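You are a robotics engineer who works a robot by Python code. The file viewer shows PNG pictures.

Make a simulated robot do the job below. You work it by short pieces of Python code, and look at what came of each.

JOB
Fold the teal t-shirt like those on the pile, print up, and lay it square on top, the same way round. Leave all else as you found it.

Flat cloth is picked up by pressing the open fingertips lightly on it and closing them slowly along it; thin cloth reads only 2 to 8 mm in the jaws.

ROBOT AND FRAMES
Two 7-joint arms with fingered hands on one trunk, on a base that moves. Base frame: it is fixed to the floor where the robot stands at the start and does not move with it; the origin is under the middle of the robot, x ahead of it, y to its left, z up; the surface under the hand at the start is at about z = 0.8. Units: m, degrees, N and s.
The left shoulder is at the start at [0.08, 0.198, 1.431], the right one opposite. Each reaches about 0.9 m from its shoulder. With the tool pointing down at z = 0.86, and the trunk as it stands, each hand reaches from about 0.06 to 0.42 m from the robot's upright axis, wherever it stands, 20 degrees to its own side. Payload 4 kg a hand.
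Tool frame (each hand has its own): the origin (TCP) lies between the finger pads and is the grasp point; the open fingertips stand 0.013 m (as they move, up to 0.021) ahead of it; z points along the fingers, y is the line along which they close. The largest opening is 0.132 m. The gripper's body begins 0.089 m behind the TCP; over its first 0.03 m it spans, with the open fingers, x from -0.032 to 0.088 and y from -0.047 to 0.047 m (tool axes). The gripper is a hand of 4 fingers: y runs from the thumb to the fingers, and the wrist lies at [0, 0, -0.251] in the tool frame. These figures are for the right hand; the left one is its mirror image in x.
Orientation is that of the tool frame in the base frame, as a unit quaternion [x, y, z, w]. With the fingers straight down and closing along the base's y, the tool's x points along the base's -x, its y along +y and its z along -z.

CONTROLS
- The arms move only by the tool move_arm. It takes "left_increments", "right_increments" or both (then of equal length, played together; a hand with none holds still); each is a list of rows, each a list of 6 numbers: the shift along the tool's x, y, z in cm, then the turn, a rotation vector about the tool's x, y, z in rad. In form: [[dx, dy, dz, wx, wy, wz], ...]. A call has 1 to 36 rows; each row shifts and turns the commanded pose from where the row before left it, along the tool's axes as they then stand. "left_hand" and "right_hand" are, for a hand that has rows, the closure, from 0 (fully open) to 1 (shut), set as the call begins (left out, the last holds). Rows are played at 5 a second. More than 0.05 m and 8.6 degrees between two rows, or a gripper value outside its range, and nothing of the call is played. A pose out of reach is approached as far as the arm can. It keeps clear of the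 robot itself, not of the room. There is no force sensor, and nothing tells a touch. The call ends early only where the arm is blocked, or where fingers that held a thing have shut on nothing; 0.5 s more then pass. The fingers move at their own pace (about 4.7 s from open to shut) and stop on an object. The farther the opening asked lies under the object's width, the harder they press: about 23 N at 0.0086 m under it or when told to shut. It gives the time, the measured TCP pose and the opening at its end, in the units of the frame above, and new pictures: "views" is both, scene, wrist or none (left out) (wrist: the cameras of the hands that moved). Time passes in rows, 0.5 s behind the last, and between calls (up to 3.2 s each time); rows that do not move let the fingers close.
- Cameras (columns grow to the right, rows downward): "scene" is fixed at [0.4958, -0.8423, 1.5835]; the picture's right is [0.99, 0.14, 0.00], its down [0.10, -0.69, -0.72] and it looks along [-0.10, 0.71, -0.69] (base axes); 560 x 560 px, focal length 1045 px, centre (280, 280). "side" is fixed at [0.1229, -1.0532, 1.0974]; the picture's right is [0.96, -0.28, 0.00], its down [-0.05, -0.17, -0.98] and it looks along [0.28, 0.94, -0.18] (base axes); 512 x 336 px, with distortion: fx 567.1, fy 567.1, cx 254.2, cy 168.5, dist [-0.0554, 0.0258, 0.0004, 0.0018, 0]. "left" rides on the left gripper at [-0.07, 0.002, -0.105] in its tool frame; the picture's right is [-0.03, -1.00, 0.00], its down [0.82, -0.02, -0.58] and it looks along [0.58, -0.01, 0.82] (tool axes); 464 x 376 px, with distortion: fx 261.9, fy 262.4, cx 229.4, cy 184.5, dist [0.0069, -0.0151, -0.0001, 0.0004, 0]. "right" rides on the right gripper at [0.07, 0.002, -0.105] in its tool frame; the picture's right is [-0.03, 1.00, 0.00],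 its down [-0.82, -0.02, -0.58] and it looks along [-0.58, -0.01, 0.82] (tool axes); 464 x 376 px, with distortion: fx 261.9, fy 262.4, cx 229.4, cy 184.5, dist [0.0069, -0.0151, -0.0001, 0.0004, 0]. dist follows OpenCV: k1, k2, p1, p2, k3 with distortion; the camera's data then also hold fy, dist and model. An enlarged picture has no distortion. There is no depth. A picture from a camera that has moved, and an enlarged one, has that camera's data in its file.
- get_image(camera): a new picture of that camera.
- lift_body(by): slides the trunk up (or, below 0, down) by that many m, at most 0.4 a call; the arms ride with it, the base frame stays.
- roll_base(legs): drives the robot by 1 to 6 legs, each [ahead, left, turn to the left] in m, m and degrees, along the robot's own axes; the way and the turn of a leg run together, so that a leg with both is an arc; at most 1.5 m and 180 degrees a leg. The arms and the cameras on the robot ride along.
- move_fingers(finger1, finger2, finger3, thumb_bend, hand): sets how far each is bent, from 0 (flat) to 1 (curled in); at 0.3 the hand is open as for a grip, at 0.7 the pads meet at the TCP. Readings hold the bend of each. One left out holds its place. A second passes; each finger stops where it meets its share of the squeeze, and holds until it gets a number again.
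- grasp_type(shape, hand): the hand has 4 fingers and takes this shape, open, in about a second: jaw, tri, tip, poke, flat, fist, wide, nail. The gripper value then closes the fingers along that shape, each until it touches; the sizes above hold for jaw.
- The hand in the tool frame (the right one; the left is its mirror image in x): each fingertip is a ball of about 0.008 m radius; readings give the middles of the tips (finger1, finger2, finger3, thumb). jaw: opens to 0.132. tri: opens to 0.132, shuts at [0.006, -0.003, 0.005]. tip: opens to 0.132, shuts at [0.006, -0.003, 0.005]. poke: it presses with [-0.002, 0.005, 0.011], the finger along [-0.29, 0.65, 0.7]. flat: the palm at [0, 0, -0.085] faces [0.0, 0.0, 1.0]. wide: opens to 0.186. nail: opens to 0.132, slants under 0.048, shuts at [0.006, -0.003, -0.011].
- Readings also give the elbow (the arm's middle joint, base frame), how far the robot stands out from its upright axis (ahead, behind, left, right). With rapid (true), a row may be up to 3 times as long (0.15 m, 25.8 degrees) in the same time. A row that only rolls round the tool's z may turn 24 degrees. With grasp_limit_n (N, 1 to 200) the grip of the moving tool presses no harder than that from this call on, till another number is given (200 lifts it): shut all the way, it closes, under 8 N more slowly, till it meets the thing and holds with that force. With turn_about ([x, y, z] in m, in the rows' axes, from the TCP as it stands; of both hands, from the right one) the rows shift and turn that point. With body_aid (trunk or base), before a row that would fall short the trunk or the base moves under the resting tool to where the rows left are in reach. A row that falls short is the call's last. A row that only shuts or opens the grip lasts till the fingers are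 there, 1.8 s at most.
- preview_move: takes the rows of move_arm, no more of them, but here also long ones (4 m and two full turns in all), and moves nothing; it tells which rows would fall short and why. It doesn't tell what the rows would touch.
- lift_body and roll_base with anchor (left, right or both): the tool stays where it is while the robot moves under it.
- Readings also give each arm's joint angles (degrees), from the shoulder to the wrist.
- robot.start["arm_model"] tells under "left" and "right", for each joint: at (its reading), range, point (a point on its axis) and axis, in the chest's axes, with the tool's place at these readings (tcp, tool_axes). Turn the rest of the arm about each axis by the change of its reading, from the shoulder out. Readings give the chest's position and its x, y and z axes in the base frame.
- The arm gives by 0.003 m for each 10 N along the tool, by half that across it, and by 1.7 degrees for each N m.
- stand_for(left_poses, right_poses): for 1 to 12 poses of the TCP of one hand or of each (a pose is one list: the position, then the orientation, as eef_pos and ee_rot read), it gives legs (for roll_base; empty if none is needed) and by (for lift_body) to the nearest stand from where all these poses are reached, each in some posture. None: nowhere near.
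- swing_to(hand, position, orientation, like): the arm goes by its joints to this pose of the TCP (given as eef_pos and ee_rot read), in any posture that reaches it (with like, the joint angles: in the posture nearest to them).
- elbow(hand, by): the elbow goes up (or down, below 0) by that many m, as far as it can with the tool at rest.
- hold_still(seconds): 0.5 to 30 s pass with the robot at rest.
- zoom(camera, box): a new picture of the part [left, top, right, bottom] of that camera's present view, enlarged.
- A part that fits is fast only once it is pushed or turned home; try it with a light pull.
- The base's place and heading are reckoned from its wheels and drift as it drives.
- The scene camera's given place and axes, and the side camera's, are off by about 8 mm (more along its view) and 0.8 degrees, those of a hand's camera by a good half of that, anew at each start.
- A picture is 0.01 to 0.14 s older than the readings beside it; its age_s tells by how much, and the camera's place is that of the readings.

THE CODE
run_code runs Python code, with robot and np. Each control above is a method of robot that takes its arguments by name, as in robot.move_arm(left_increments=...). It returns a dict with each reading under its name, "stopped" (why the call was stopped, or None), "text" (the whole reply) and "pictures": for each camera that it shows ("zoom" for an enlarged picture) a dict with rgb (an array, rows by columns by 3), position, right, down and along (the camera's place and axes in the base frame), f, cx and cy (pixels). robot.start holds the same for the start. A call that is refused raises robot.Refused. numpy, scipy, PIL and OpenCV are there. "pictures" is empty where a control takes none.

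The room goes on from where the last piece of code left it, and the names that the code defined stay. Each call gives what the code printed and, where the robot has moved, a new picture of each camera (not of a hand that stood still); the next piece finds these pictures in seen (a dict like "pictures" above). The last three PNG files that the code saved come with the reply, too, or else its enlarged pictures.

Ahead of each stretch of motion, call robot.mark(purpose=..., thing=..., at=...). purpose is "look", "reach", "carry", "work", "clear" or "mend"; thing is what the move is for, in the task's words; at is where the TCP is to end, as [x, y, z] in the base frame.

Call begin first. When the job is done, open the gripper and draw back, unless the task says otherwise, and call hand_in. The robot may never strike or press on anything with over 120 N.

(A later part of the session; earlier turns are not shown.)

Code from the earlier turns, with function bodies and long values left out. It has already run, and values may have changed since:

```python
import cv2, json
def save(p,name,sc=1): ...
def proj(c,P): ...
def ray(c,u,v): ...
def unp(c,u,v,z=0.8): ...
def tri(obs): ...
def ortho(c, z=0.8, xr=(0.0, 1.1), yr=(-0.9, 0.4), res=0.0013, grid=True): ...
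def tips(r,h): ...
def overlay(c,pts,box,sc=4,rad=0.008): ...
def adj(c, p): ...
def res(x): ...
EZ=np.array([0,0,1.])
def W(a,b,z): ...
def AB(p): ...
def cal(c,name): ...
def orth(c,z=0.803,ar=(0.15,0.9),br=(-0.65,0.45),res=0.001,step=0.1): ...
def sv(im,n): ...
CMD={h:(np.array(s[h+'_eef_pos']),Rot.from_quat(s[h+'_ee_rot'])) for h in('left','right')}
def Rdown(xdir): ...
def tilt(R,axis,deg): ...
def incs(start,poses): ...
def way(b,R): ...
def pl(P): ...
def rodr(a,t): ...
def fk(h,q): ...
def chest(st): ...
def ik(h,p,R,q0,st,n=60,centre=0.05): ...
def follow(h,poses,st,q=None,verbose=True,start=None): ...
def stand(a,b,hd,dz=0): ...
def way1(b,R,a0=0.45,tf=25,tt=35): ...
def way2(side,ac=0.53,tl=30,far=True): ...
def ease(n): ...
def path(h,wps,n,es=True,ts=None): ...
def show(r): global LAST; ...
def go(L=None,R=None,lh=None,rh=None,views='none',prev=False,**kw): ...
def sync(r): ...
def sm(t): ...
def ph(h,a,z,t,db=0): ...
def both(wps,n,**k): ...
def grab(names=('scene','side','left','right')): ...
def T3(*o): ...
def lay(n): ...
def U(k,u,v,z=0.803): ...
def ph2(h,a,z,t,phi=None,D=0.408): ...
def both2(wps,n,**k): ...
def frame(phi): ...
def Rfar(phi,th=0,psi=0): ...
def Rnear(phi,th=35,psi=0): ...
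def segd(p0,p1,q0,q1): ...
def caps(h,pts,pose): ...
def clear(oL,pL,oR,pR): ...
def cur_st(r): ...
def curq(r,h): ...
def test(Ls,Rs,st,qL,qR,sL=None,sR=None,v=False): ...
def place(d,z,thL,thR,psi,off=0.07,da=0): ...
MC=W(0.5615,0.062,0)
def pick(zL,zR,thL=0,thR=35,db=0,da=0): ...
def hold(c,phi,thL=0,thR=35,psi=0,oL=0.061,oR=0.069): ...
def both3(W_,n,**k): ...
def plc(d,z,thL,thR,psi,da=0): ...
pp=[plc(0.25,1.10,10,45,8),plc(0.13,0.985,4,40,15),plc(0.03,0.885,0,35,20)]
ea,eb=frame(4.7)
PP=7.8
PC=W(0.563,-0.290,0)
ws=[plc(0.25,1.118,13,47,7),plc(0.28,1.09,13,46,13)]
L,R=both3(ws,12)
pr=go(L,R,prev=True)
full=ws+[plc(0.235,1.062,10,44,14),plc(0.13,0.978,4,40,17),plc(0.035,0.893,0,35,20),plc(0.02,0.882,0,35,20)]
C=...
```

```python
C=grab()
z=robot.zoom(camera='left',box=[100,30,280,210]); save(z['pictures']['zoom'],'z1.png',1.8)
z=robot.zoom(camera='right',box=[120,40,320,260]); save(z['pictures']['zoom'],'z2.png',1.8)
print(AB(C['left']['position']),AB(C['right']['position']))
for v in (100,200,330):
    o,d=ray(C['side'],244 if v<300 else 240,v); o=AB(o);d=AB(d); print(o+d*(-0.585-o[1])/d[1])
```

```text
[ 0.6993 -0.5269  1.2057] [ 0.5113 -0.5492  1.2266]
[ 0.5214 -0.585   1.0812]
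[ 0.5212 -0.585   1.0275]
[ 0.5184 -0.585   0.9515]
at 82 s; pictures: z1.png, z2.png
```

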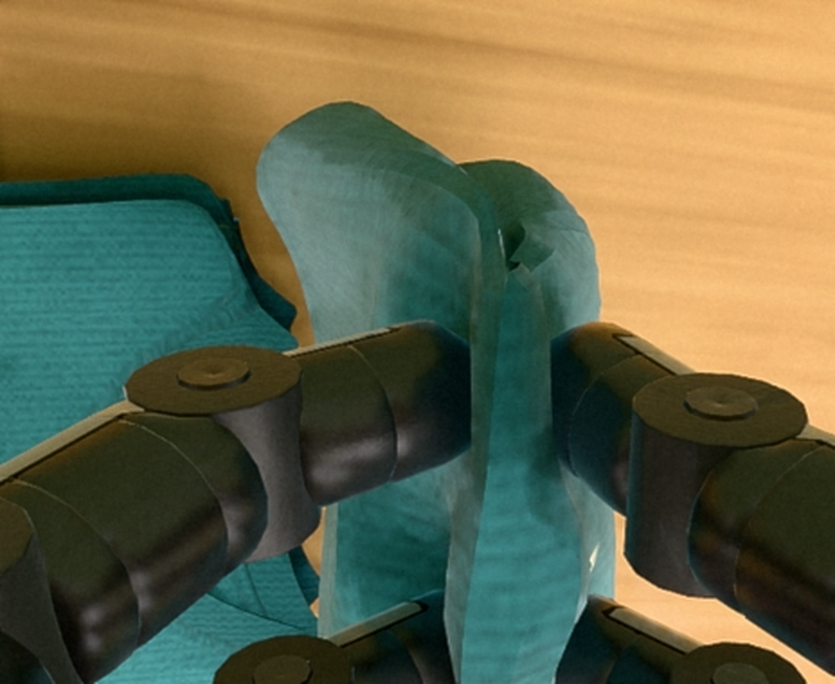

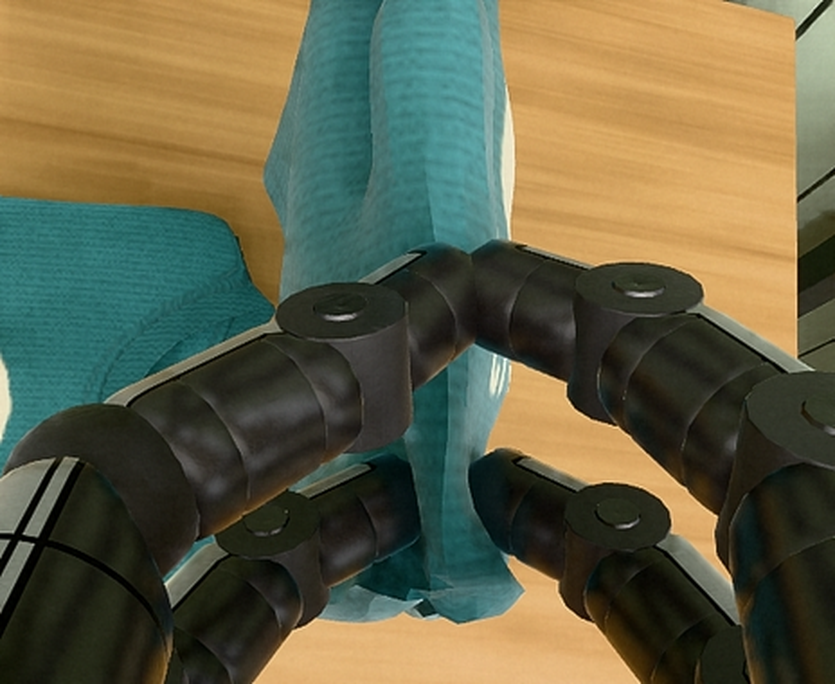

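```python
ws=[plc(0.277,1.064,12,45,13,-0.009),plc(0.215,1.04,9,44,15,-0.009),plc(0.135,0.978,4,40,17,-0.008)]
L,R=both3(ws,15)
pr=go(L,R,prev=True)
if 'every row' in pr['text']:
    r=go(L,R,views='both')
    if r['stopped']: sync(r)
    C=grab()
    save(C['left'],'l.png',2); save(C['right'],'r.png',2)
    sv(orth(C['left'],z=0.86,ar=(0.4,0.78),br=(-0.65,-0.2),res=0.0007,step=0.05),'o2.png')
```

```text
every row is in reach
left fingertips at the last pose, as now bent (base frame): [[0.396, -0.654, 0.976], [0.362, -0.643, 0.974], [0.356, -0.66, 0.98], [0.39, -0.671, 0.981]]
right fingertips at the last pose, as now bent (base frame): [[0.279, -0.626, 1.002], [0.25, -0.624, 0.98], [0.255, -0.607, 0.975], [0.282, -0.617, 1.001]]
stopped: None clock 89.3 chest [-0.0876, -0.22, 1.3284]
left ab [ 0.6343 -0.4139  0.9836] d_cmd [0.9965 1.2651 0.8301] rot 0.3 open 0.0002 bend [0.68, 0.68, 0.7, 0.7] q [-13.5, 30.9, 20.9, 67.2, 142.4, 132.1, -95.0]
right ab [ 0.5152 -0.4272  0.9926] d_cmd [ 0.2763  1.0879 -0.1275] rot 0.4 open 0.0 bend [0.69, 0.69, 0.69, 0.7] q [-28.0, -29.7, 60.1, 89.7, 13.6, -95.4, 112.2]
at 89 s; pictures: scene, right, left, side, l.png, r.png, o2.png
```

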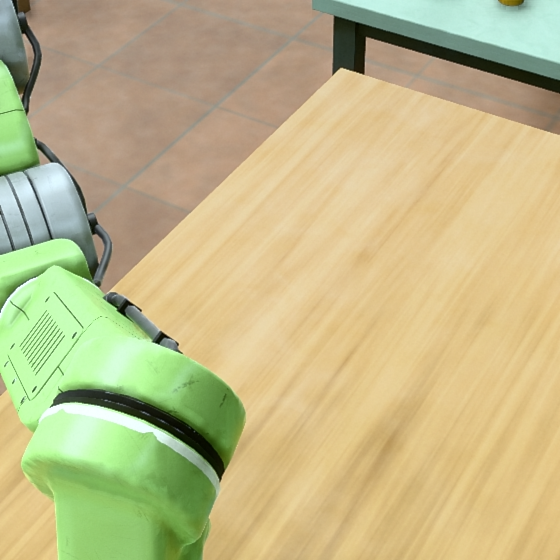

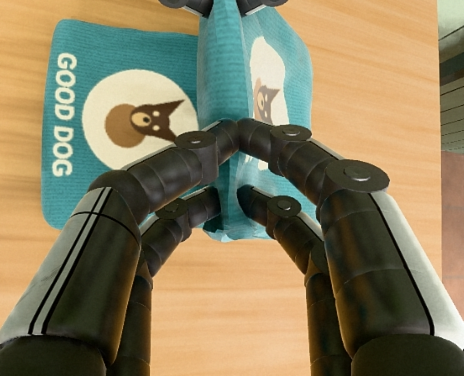

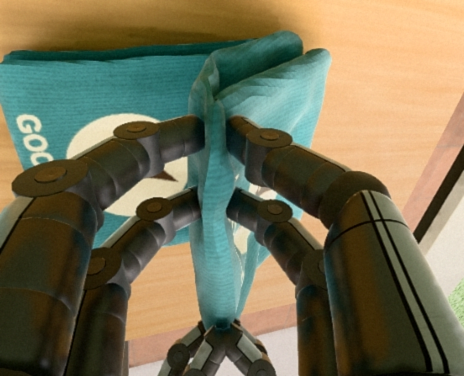

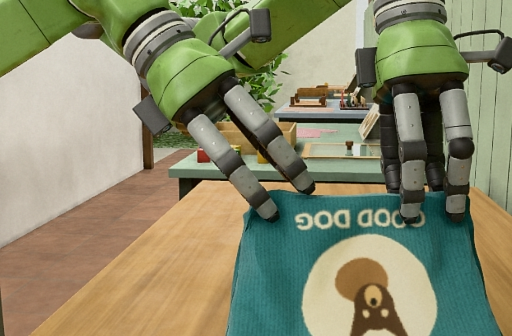

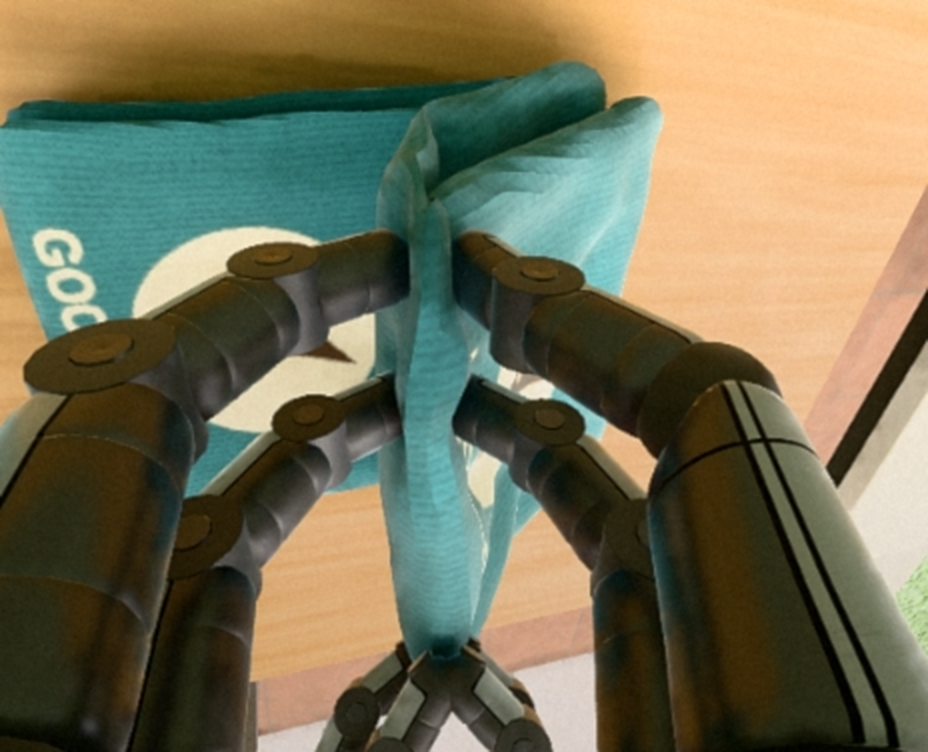

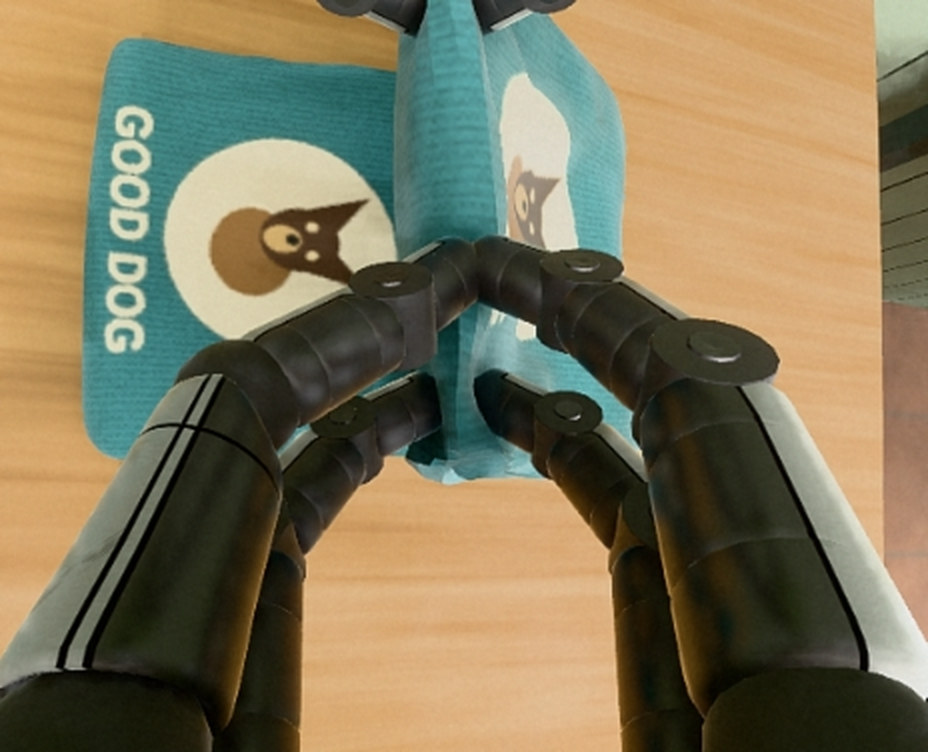

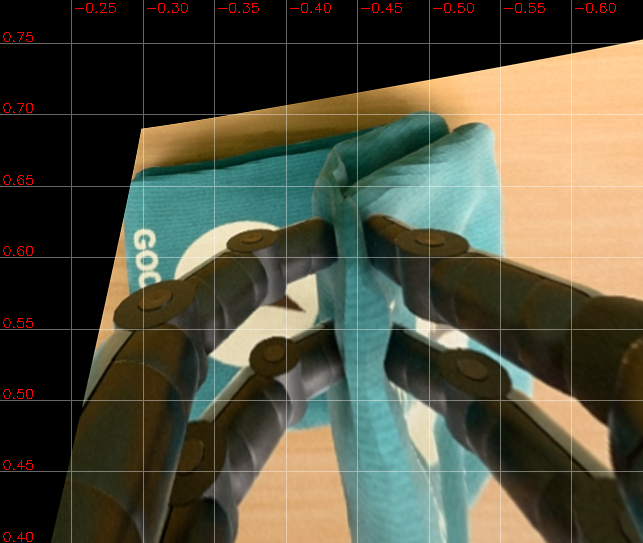

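```python
ws=[plc(0.07,0.928,2,37,19,-0.006),plc(0.02,0.893,0,35,21,-0.005)]
L,R=both3(ws,12)
pr=go(L,R,prev=True)
if 'every row' in pr['text']:
    r=go(L,R,views='both')
    if r['stopped']: sync(r)
    C=grab()
    z=robot.zoom(camera='side',box=[210,176,480,336]); save(z['pictures']['zoom'],'z2.png',2)
    sv(orth(C['left'],z=0.87,ar=(0.4,0.78),br=(-0.65,-0.2),res=0.0007,step=0.05),'o2.png');sv(orth(C['right'],z=0.87,ar=(0.4,0.78),br=(-0.65,-0.2),res=0.0007,step=0.05),'o1.png')
```

```text
every row is in reach
left fingertips at the last pose, as now bent (base frame): [[0.437, -0.547, 0.889], [0.403, -0.536, 0.889], [0.397, -0.553, 0.896], [0.431, -0.564, 0.895]]
right fingertips at the last pose, as now bent (base frame): [[0.321, -0.518, 0.914], [0.291, -0.517, 0.895], [0.296, -0.499, 0.89], [0.324, -0.51, 0.912]]
stopped: None clock 92.4 chest [-0.0873, -0.2191, 1.3284]
left ab [ 0.622  -0.2991  0.8985] d_cmd [1.0783 1.3687 0.8321] rot 0.2 open 0.0002 bend [0.68, 0.68, 0.7, 0.7] q [0.6, 16.6, 19.7, 75.7, 153.8, 127.8, -104.8]
right ab [ 0.5036 -0.3114  0.9068] d_cmd [0.1647 1.7688 0.3376] rot 0.4 open 0.0 bend [0.69, 0.69, 0.69, 0.7] q [-49.1, -19.9, 52.3, 73.9, -2.0, -95.4, 134.0]
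at 93 s; pictures: scene, right, left, side, z2.png, o2.png, o1.png
```

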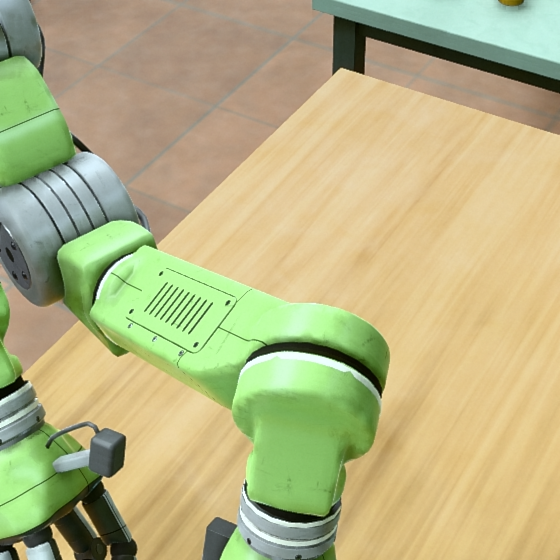

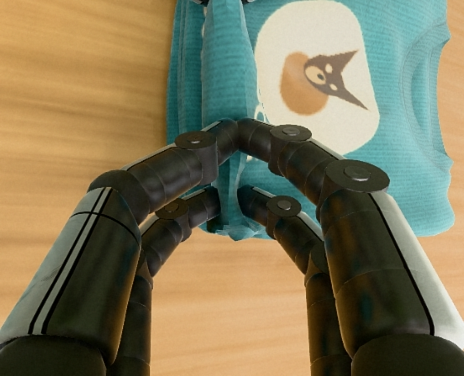

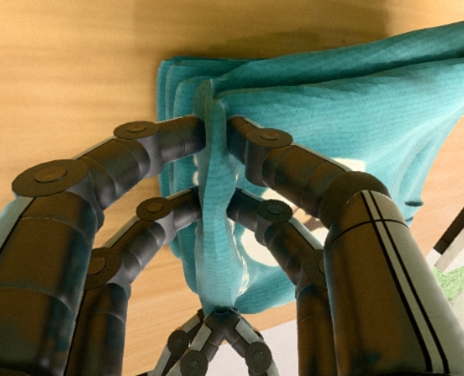

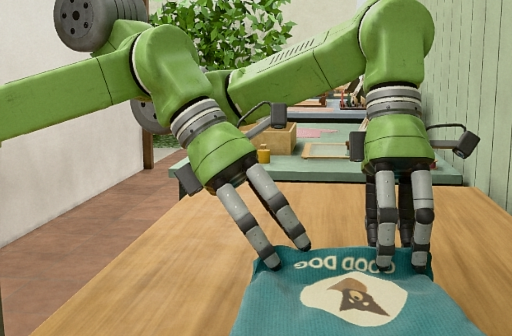

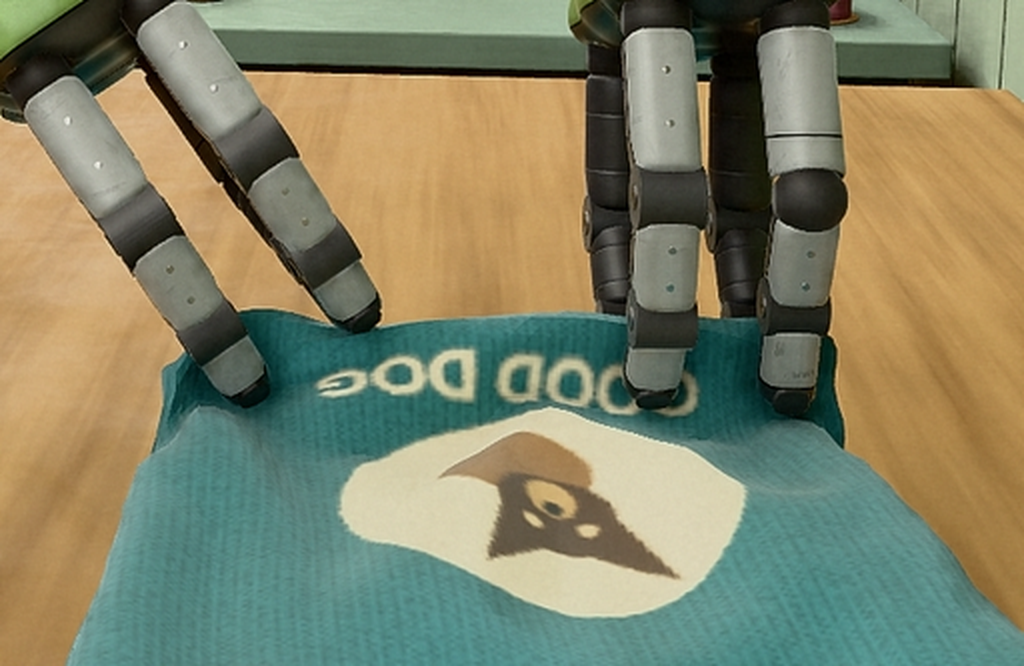

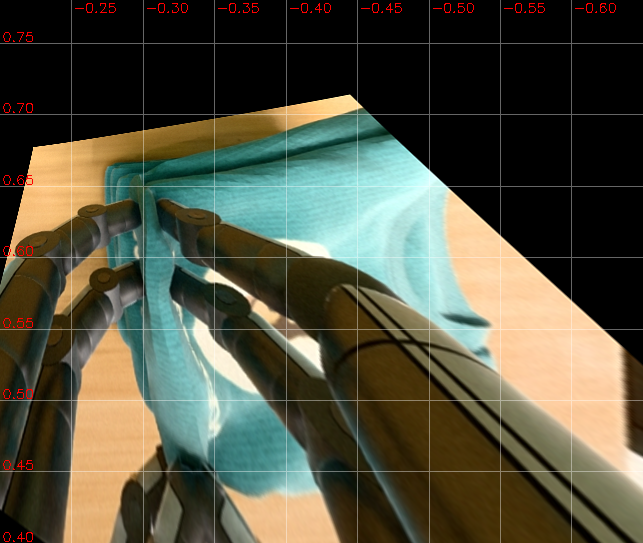

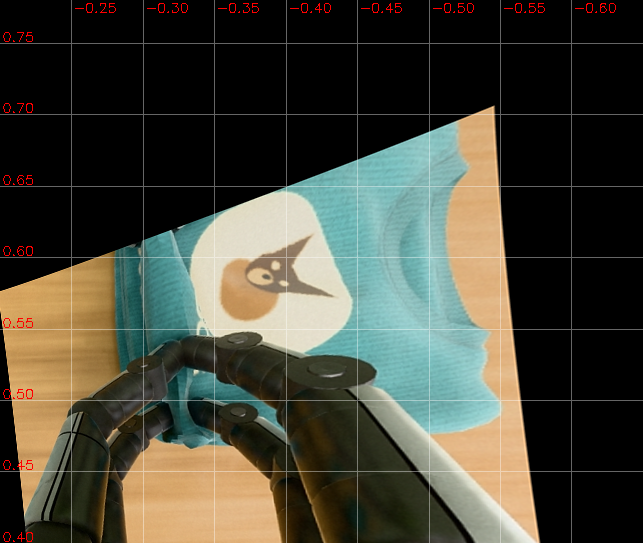

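```python
L,R=both3([plc(-0.002,0.891,0,35,19,-0.005)],7,es=False)
pr=go(L,R,prev=True)
if 'every row' in pr['text']:
    robot.mark(purpose='clear',thing='teal t-shirt (let go on the pile)',at=[float(v) for v in L[-1][0]])
    r=go(L,R,lh=0.68,rh=0.68,views='both')
    if r['stopped']: sync(r)
    C=grab()
    z=robot.zoom(camera='side',box=[210,176,480,336]); save(z['pictures']['zoom'],'z2.png',2)
    save(C['left'],'l.png',2); save(C['right'],'r.png',2)
```

```text
every row is in reach
left fingertips at the last pose, as now bent (base frame): [[0.445, -0.526, 0.888], [0.41, -0.515, 0.888], [0.404, -0.532, 0.894], [0.438, -0.543, 0.893]]
right fingertips at the last pose, as now bent (base frame): [[0.328, -0.498, 0.912], [0.298, -0.496, 0.893], [0.303, -0.478, 0.888], [0.331, -0.49, 0.911]]
stopped: None clock 94.5 chest [-0.0872, -0.2191, 1.3284]
left ab [ 0.6188 -0.2776  0.8958] d_cmd [0.8    1.2163 0.0724] rot 0.3 open 0.0433 bend [0.57, 0.57, 0.57, 0.57] q [2.2, 14.9, 21.2, 76.3, 150.5, 130.8, -108.4]
right ab [ 0.5008 -0.2901  0.9046] d_cmd [ 0.2938  1.7032 -0.0345] rot 0.2 open 0.042 bend [0.57, 0.57, 0.57, 0.57] q [-51.0, -18.6, 52.4, 72.5, -0.6, -96.2, 136.9]
at 95 s; pictures: scene, right, left, side, z2.png, l.png, r.png
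```

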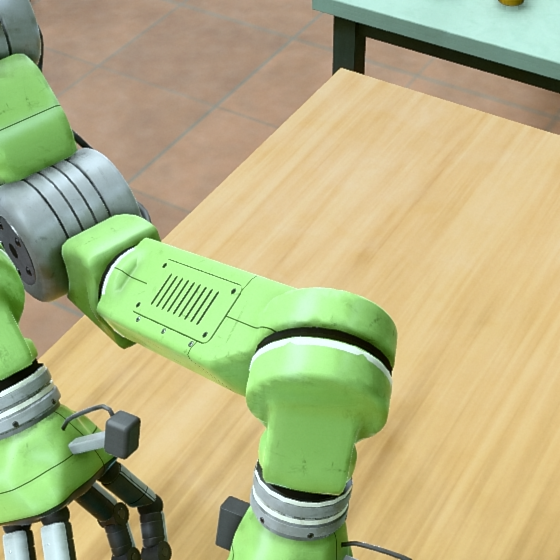

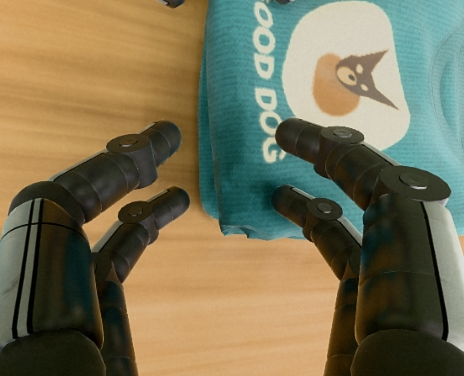

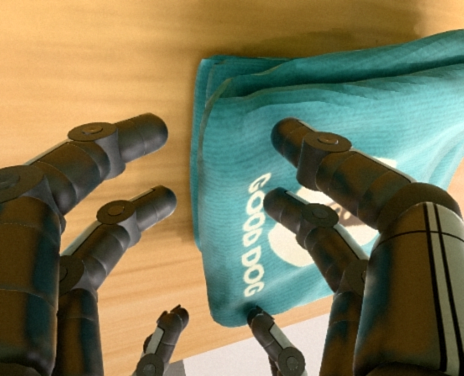

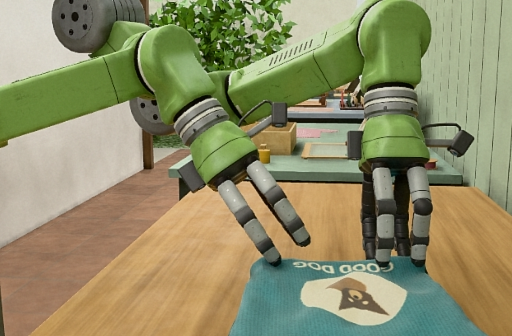

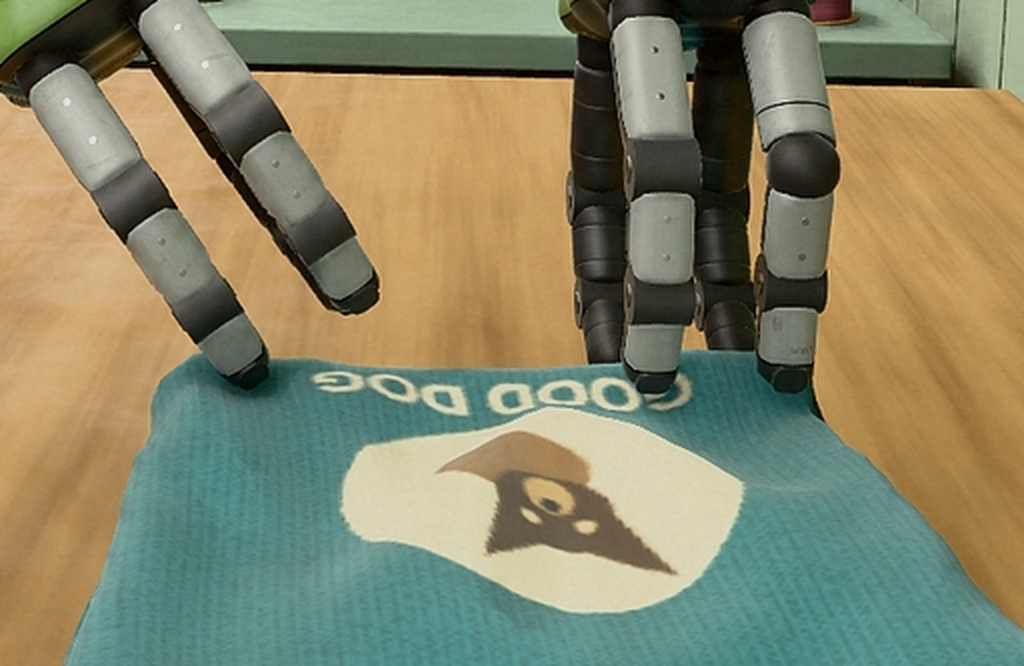

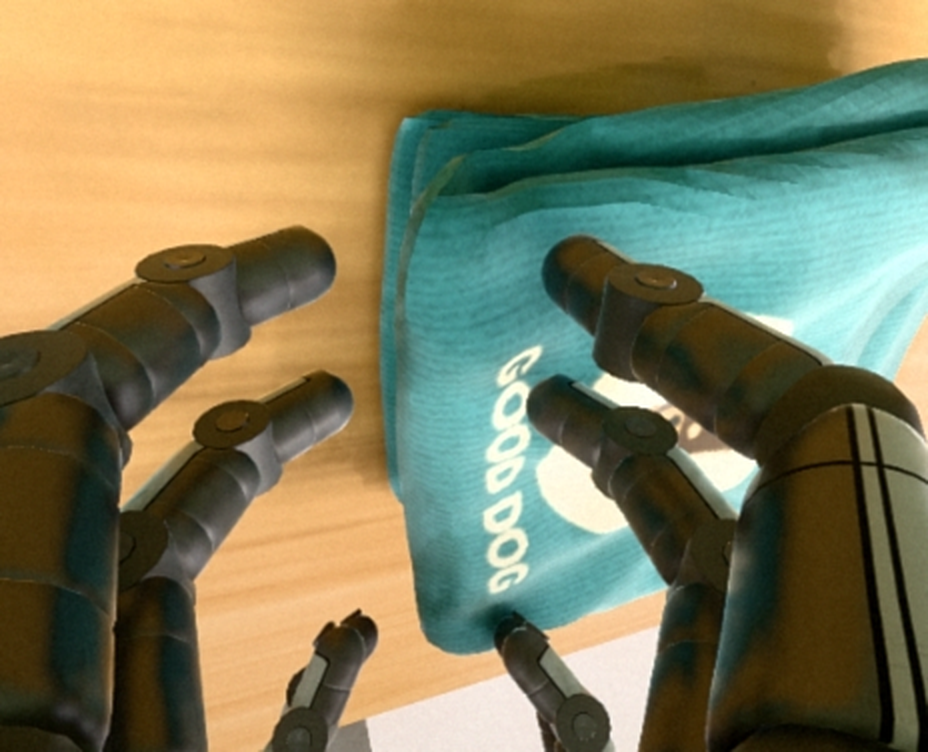

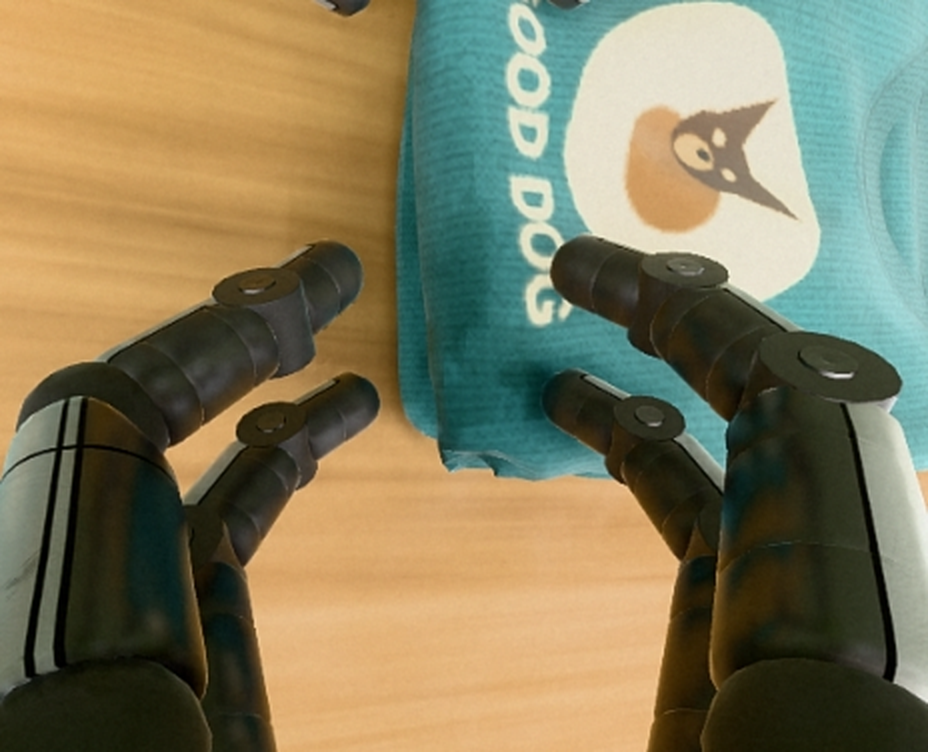

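```python
pL,RLc=CMD['left']; pR,RRc=CMD['right']
n=16
L=path('left',[(pL+W(0,0.003,0.04),RLc),(W(0.68,-0.29,1.06),Rfar(PP-8,10,18))],n,ts=[0,0.25,1])
R=path('right',[(pR+W(0,0.003,0.04),RRc),(W(0.515,-0.40,1.04),Rnear(PP,43,2))],n,ts=[0,0.25,1])
pr=go(L,R,prev=True)
print(test(L[3::4],R[3::4],cur_st(LAST),curq(LAST,'left'),curq(LAST,'right'),CMD['left'],CMD['right'])[:3])
if 'every row' in pr['text']:
    robot.mark(purpose='clear',thing='teal t-shirt (draw back from the pile)',at=[float(v) for v in R[-1][0]])
    r=go(L,R,lh=0.0,rh=0.0,views='both')
    if r['stopped']: sync(r)
    C=grab()
    save(C['left'],'l.png',2); save(C['right'],'r.png',2)
    sv(np.hstack([orth(C[k],z=0.875,ar=(0.4,0.78),br=(-0.6,-0.22),res=0.0007,step=0.05) for k in('right','left')]),'o1.png')
```

```text
every row is in reach
left fingertips at the last pose, as now bent (base frame): [[0.504, -0.551, 1.049], [0.471, -0.537, 1.044], [0.445, -0.587, 1.062], [0.478, -0.601, 1.068]]
right fingertips at the last pose, as now bent (base frame): [[0.283, -0.622, 1.05], [0.258, -0.614, 1.025], [0.277, -0.559, 1.023], [0.303, -0.567, 1.048]]
([19, 21, 22, 22], [35, 35, 33, 33], [0.002, 0.034, 0.092, 0.142])
stopped: None clock 98.9 chest [-0.0873, -0.2195, 1.3284]
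left ab [ 0.6807 -0.2884  1.0605] d_cmd [0.6979 1.629  0.5   ] rot 0.3 open 0.1319 bend [0.3, 0.3, 0.3, 0.3] q [1.5, 26.3, 36.1, 66.8, 134.4, 149.5, -125.3]
right ab [ 0.5153 -0.3987  1.0401] d_cmd [0.3128 1.273  0.1   ] rot 0.3 open 0.1312 bend [0.3, 0.3, 0.3, 0.3] q [-23.9, -30.1, 66.1, 91.3, 30.7, -101.3, 118.7]
at 99 s; pictures: scene, right, left, side, l.png, r.png, o1.png
```

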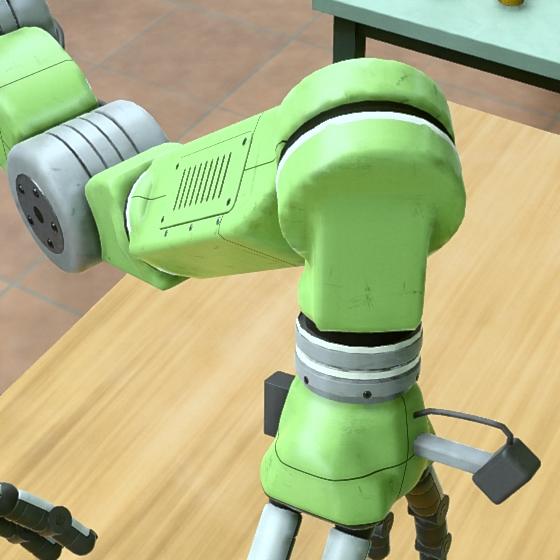

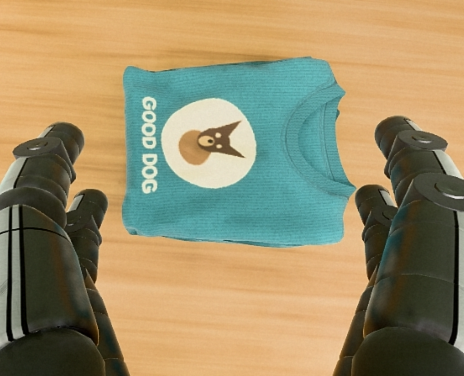

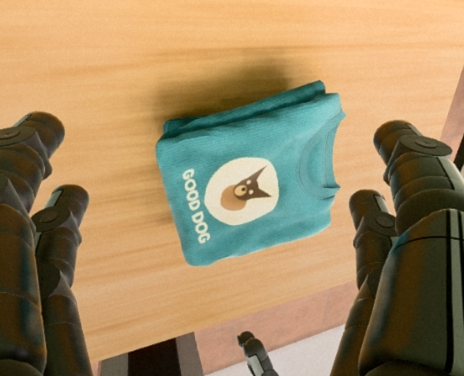

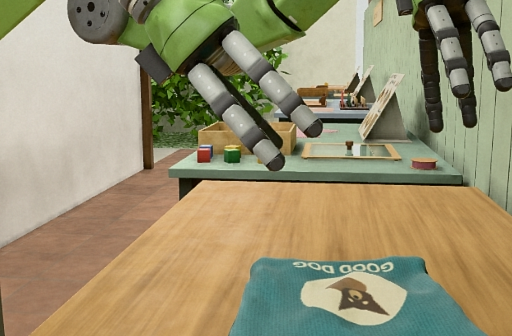

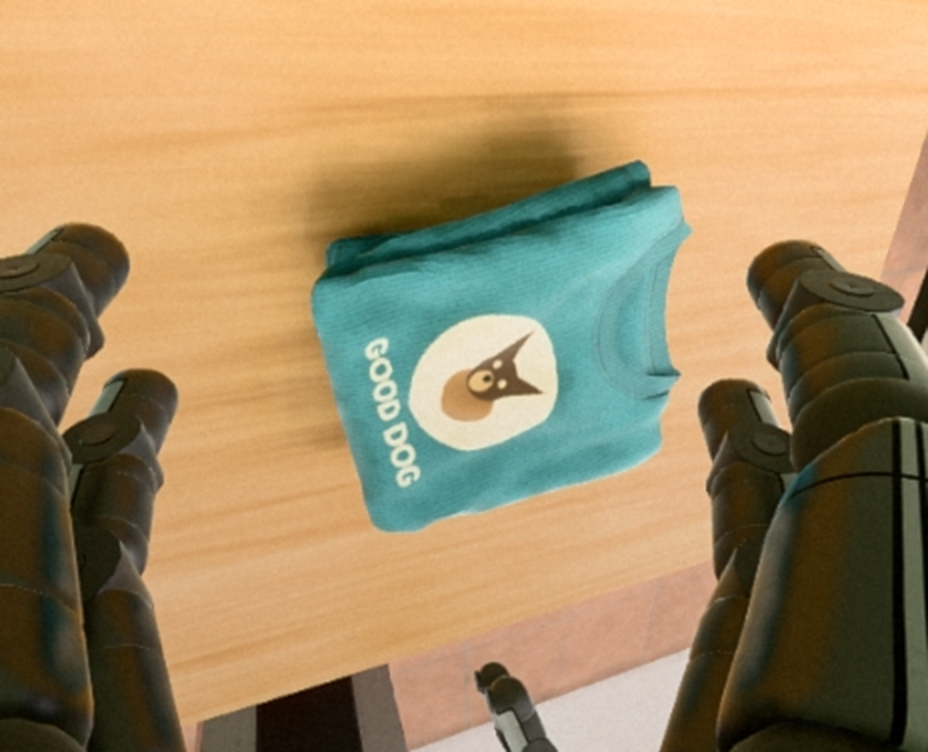

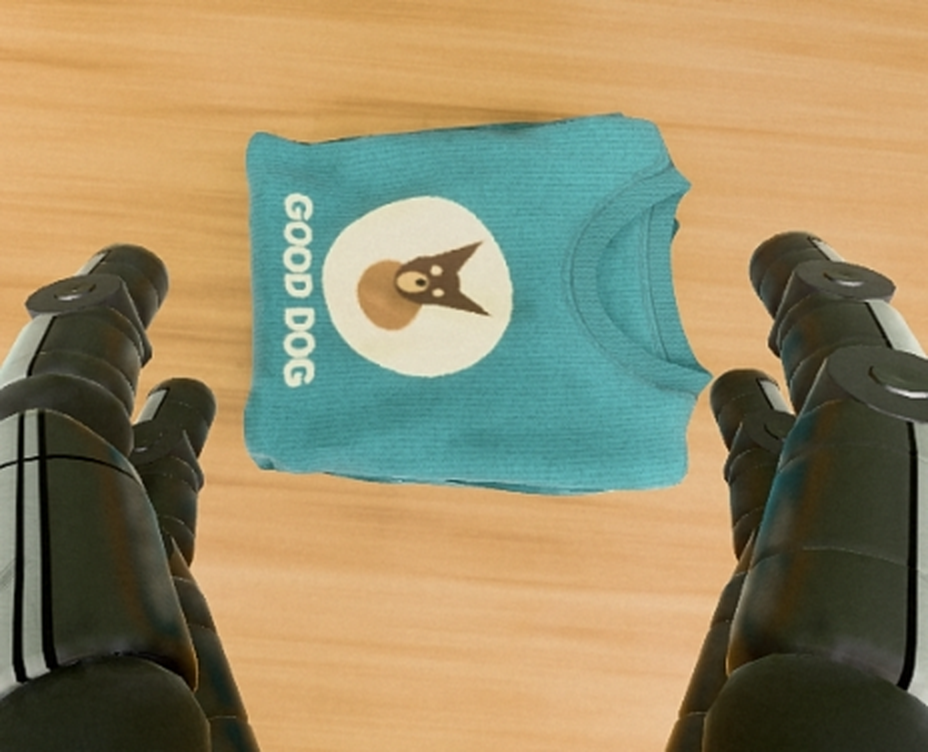

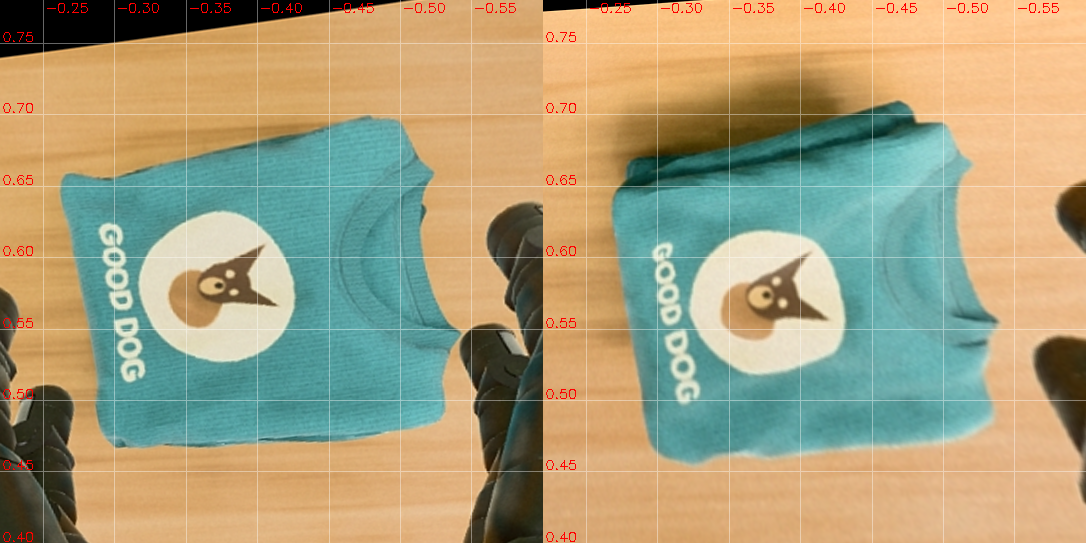

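```python
pts={'nose':((419,283),(487,379)),'earF':((483,241),(533,331)),'earN':((491,316),(543,394)),'Gfar':((297,194),(375,338)),'Gnear':((298,388),(409,487)),
'collartipF':((691,186),(691,231)),'collartipN':((713,376),(681,375)),'neckfront':((597,272),(617,322)),'shF':((655,123),(677,190)),'hemF':((620,113),(640,161)),'foldF':((253,136),(313,290))}
for k,(a,b) in pts.items(): print(k,*T3(('right',a[0]/2,a[1]/2),('left',b[0]/2,b[1]/2)))
z=robot.zoom(camera='left',box=[140,65,360,280]); save(z['pictures']['zoom'],'z1.png',2)
z=robot.zoom(camera='right',box=[110,45,370,260]); save(z['pictures']['zoom'],'z2.png',2)
im=orth(C['right'],z=0.882,ar=(0.4,0.78),br=(-0.6,-0.22),res=0.0005,step=0.05)
poly=np.array([(0.470,-0.303),(0.654,-0.286),(0.690,-0.497),(0.652,-0.525),(0.54,-0.535),(0.497,-0.527)])
cv2.polylines(im,[np.int32(np.c_[(-0.22-poly[:,1])/0.0005,(0.78-poly[:,0])/0.0005])],True,(255,0,0),1); sv(im,'o1.png')
```

```text
nose [ 0.5778 -0.3727  0.883 ] [0.0001 0.0001]
earF [ 0.6071 -0.4048  0.8802] [0.0003 0.0003]
earN [ 0.5629 -0.4136  0.8866] [0.0005 0.0005]
Gfar [ 0.617  -0.3002  0.8898] [0.0002 0.0002]
Gnear [ 0.5112 -0.3179  0.8925] [0.0008 0.0008]
collartipF [ 0.6635 -0.5272  0.8664] [0. 0.]
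collartipN [ 0.5492 -0.5475  0.8657] [0.0003 0.0003]
neckfront [ 0.6021 -0.4749  0.8694] [0.0012 0.0012]
shF [ 0.6926 -0.4978  0.8793] [0.0001 0.0001]
hemF [ 0.7087 -0.4811  0.8608] [0.0008 0.0008]
foldF [ 0.6476 -0.2696  0.889 ] [0.001 0.001]
at 99 s; pictures: z1.png, z2.png, o1.png
```

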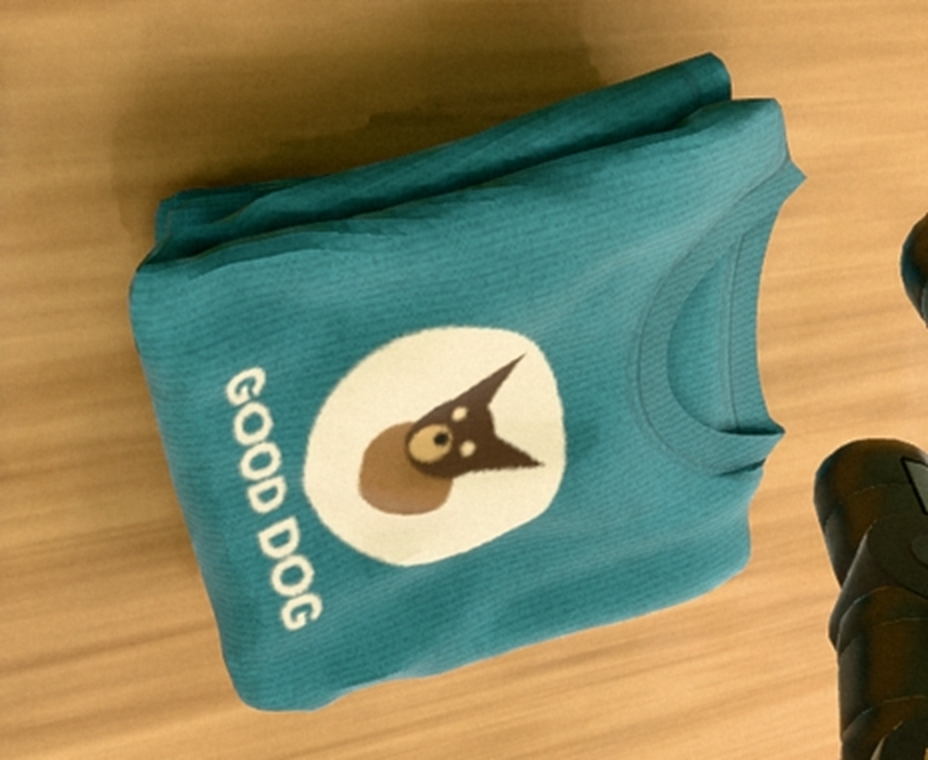

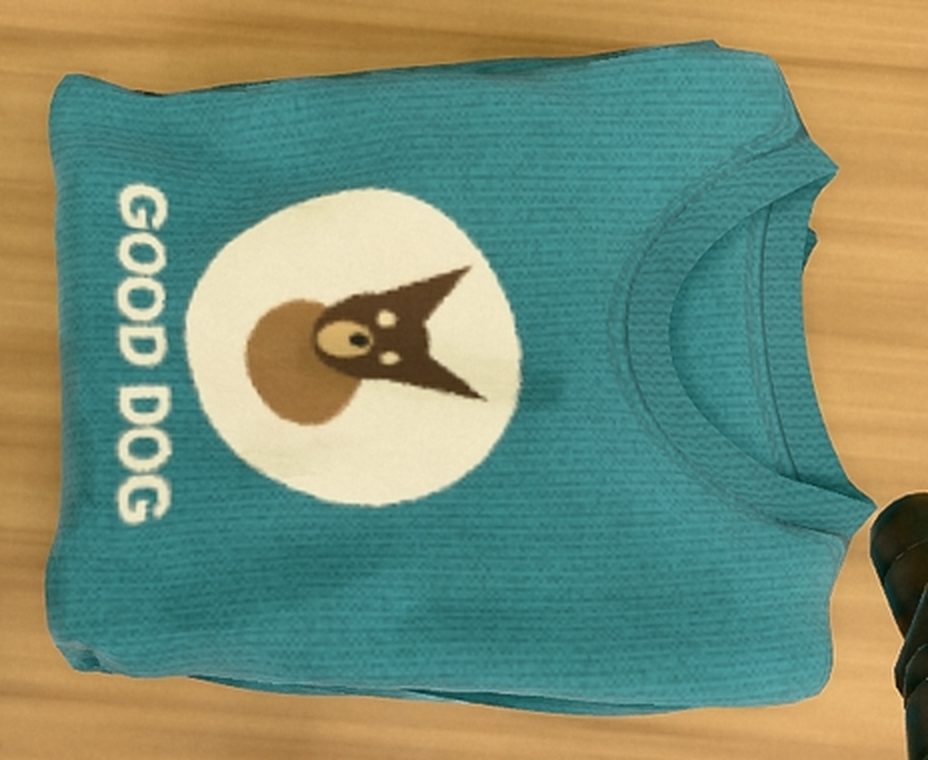

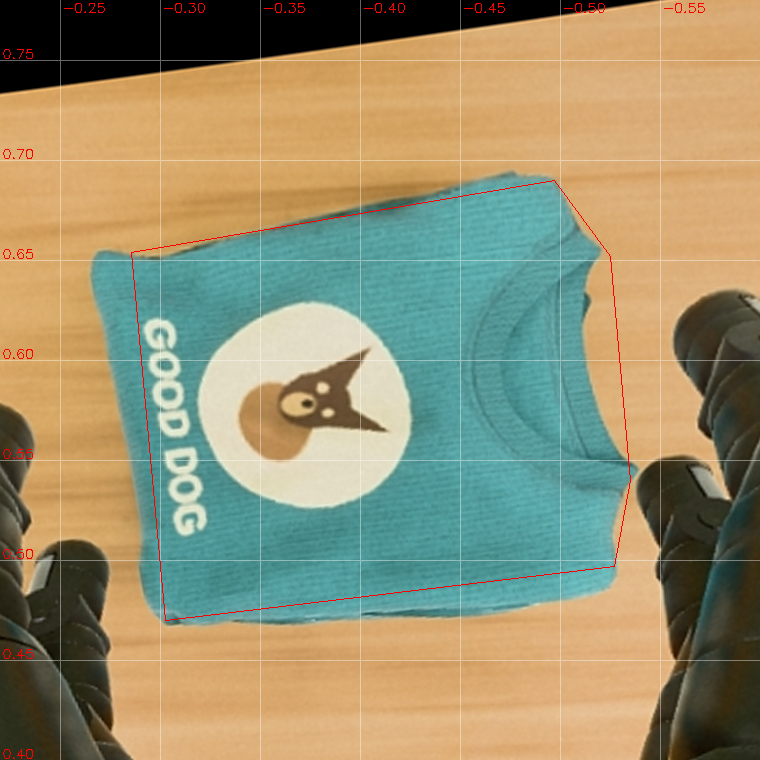

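```python
before=C['right']['rgb'].astype(float)
r=robot.hold_still(seconds=3)
C=grab()
d=np.abs(cv2.GaussianBlur(C['right']['rgb'].astype(float),(0,0),1)-cv2.GaussianBlur(before,(0,0),1)).max(2)
print('changed px',int((d[40:260,110:360]>25).sum()),'openings',r['left_opening'],r['right_opening'])
print('lowest tips',tips(r,'left')[:,2].min(),tips(r,'right')[:,2].min())
save(C['right'],'r.png',2)
```

```text
changed px 25 openings 0.1319 0.1312
lowest tips 1.0295632633216842 1.0223815388663606
at 102 s; pictures: scene, side, r.png
```

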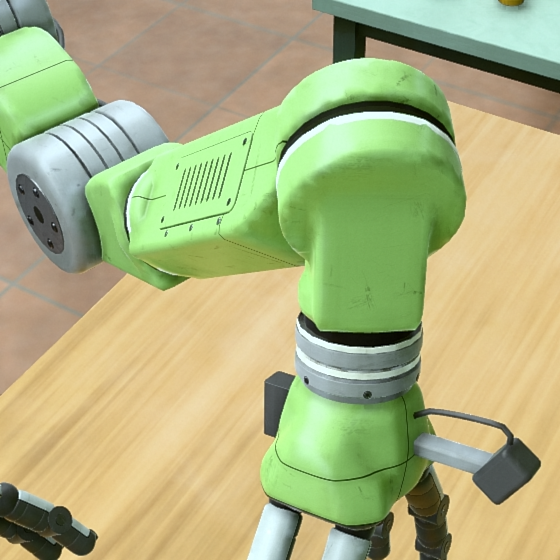

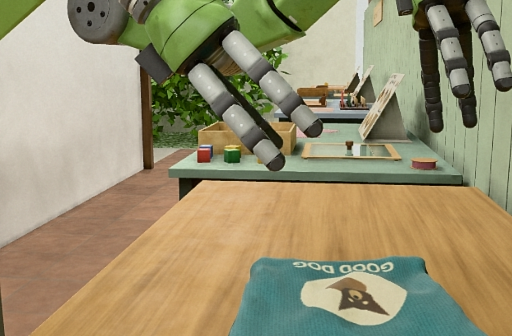

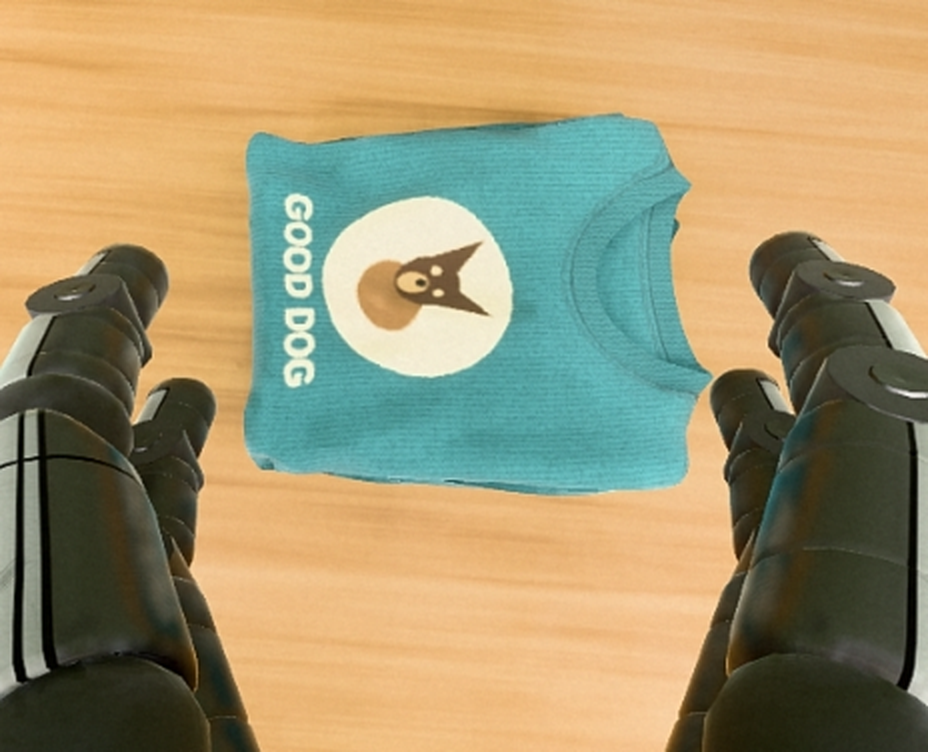

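Request:
hand_in()

```text
Handed in.
```

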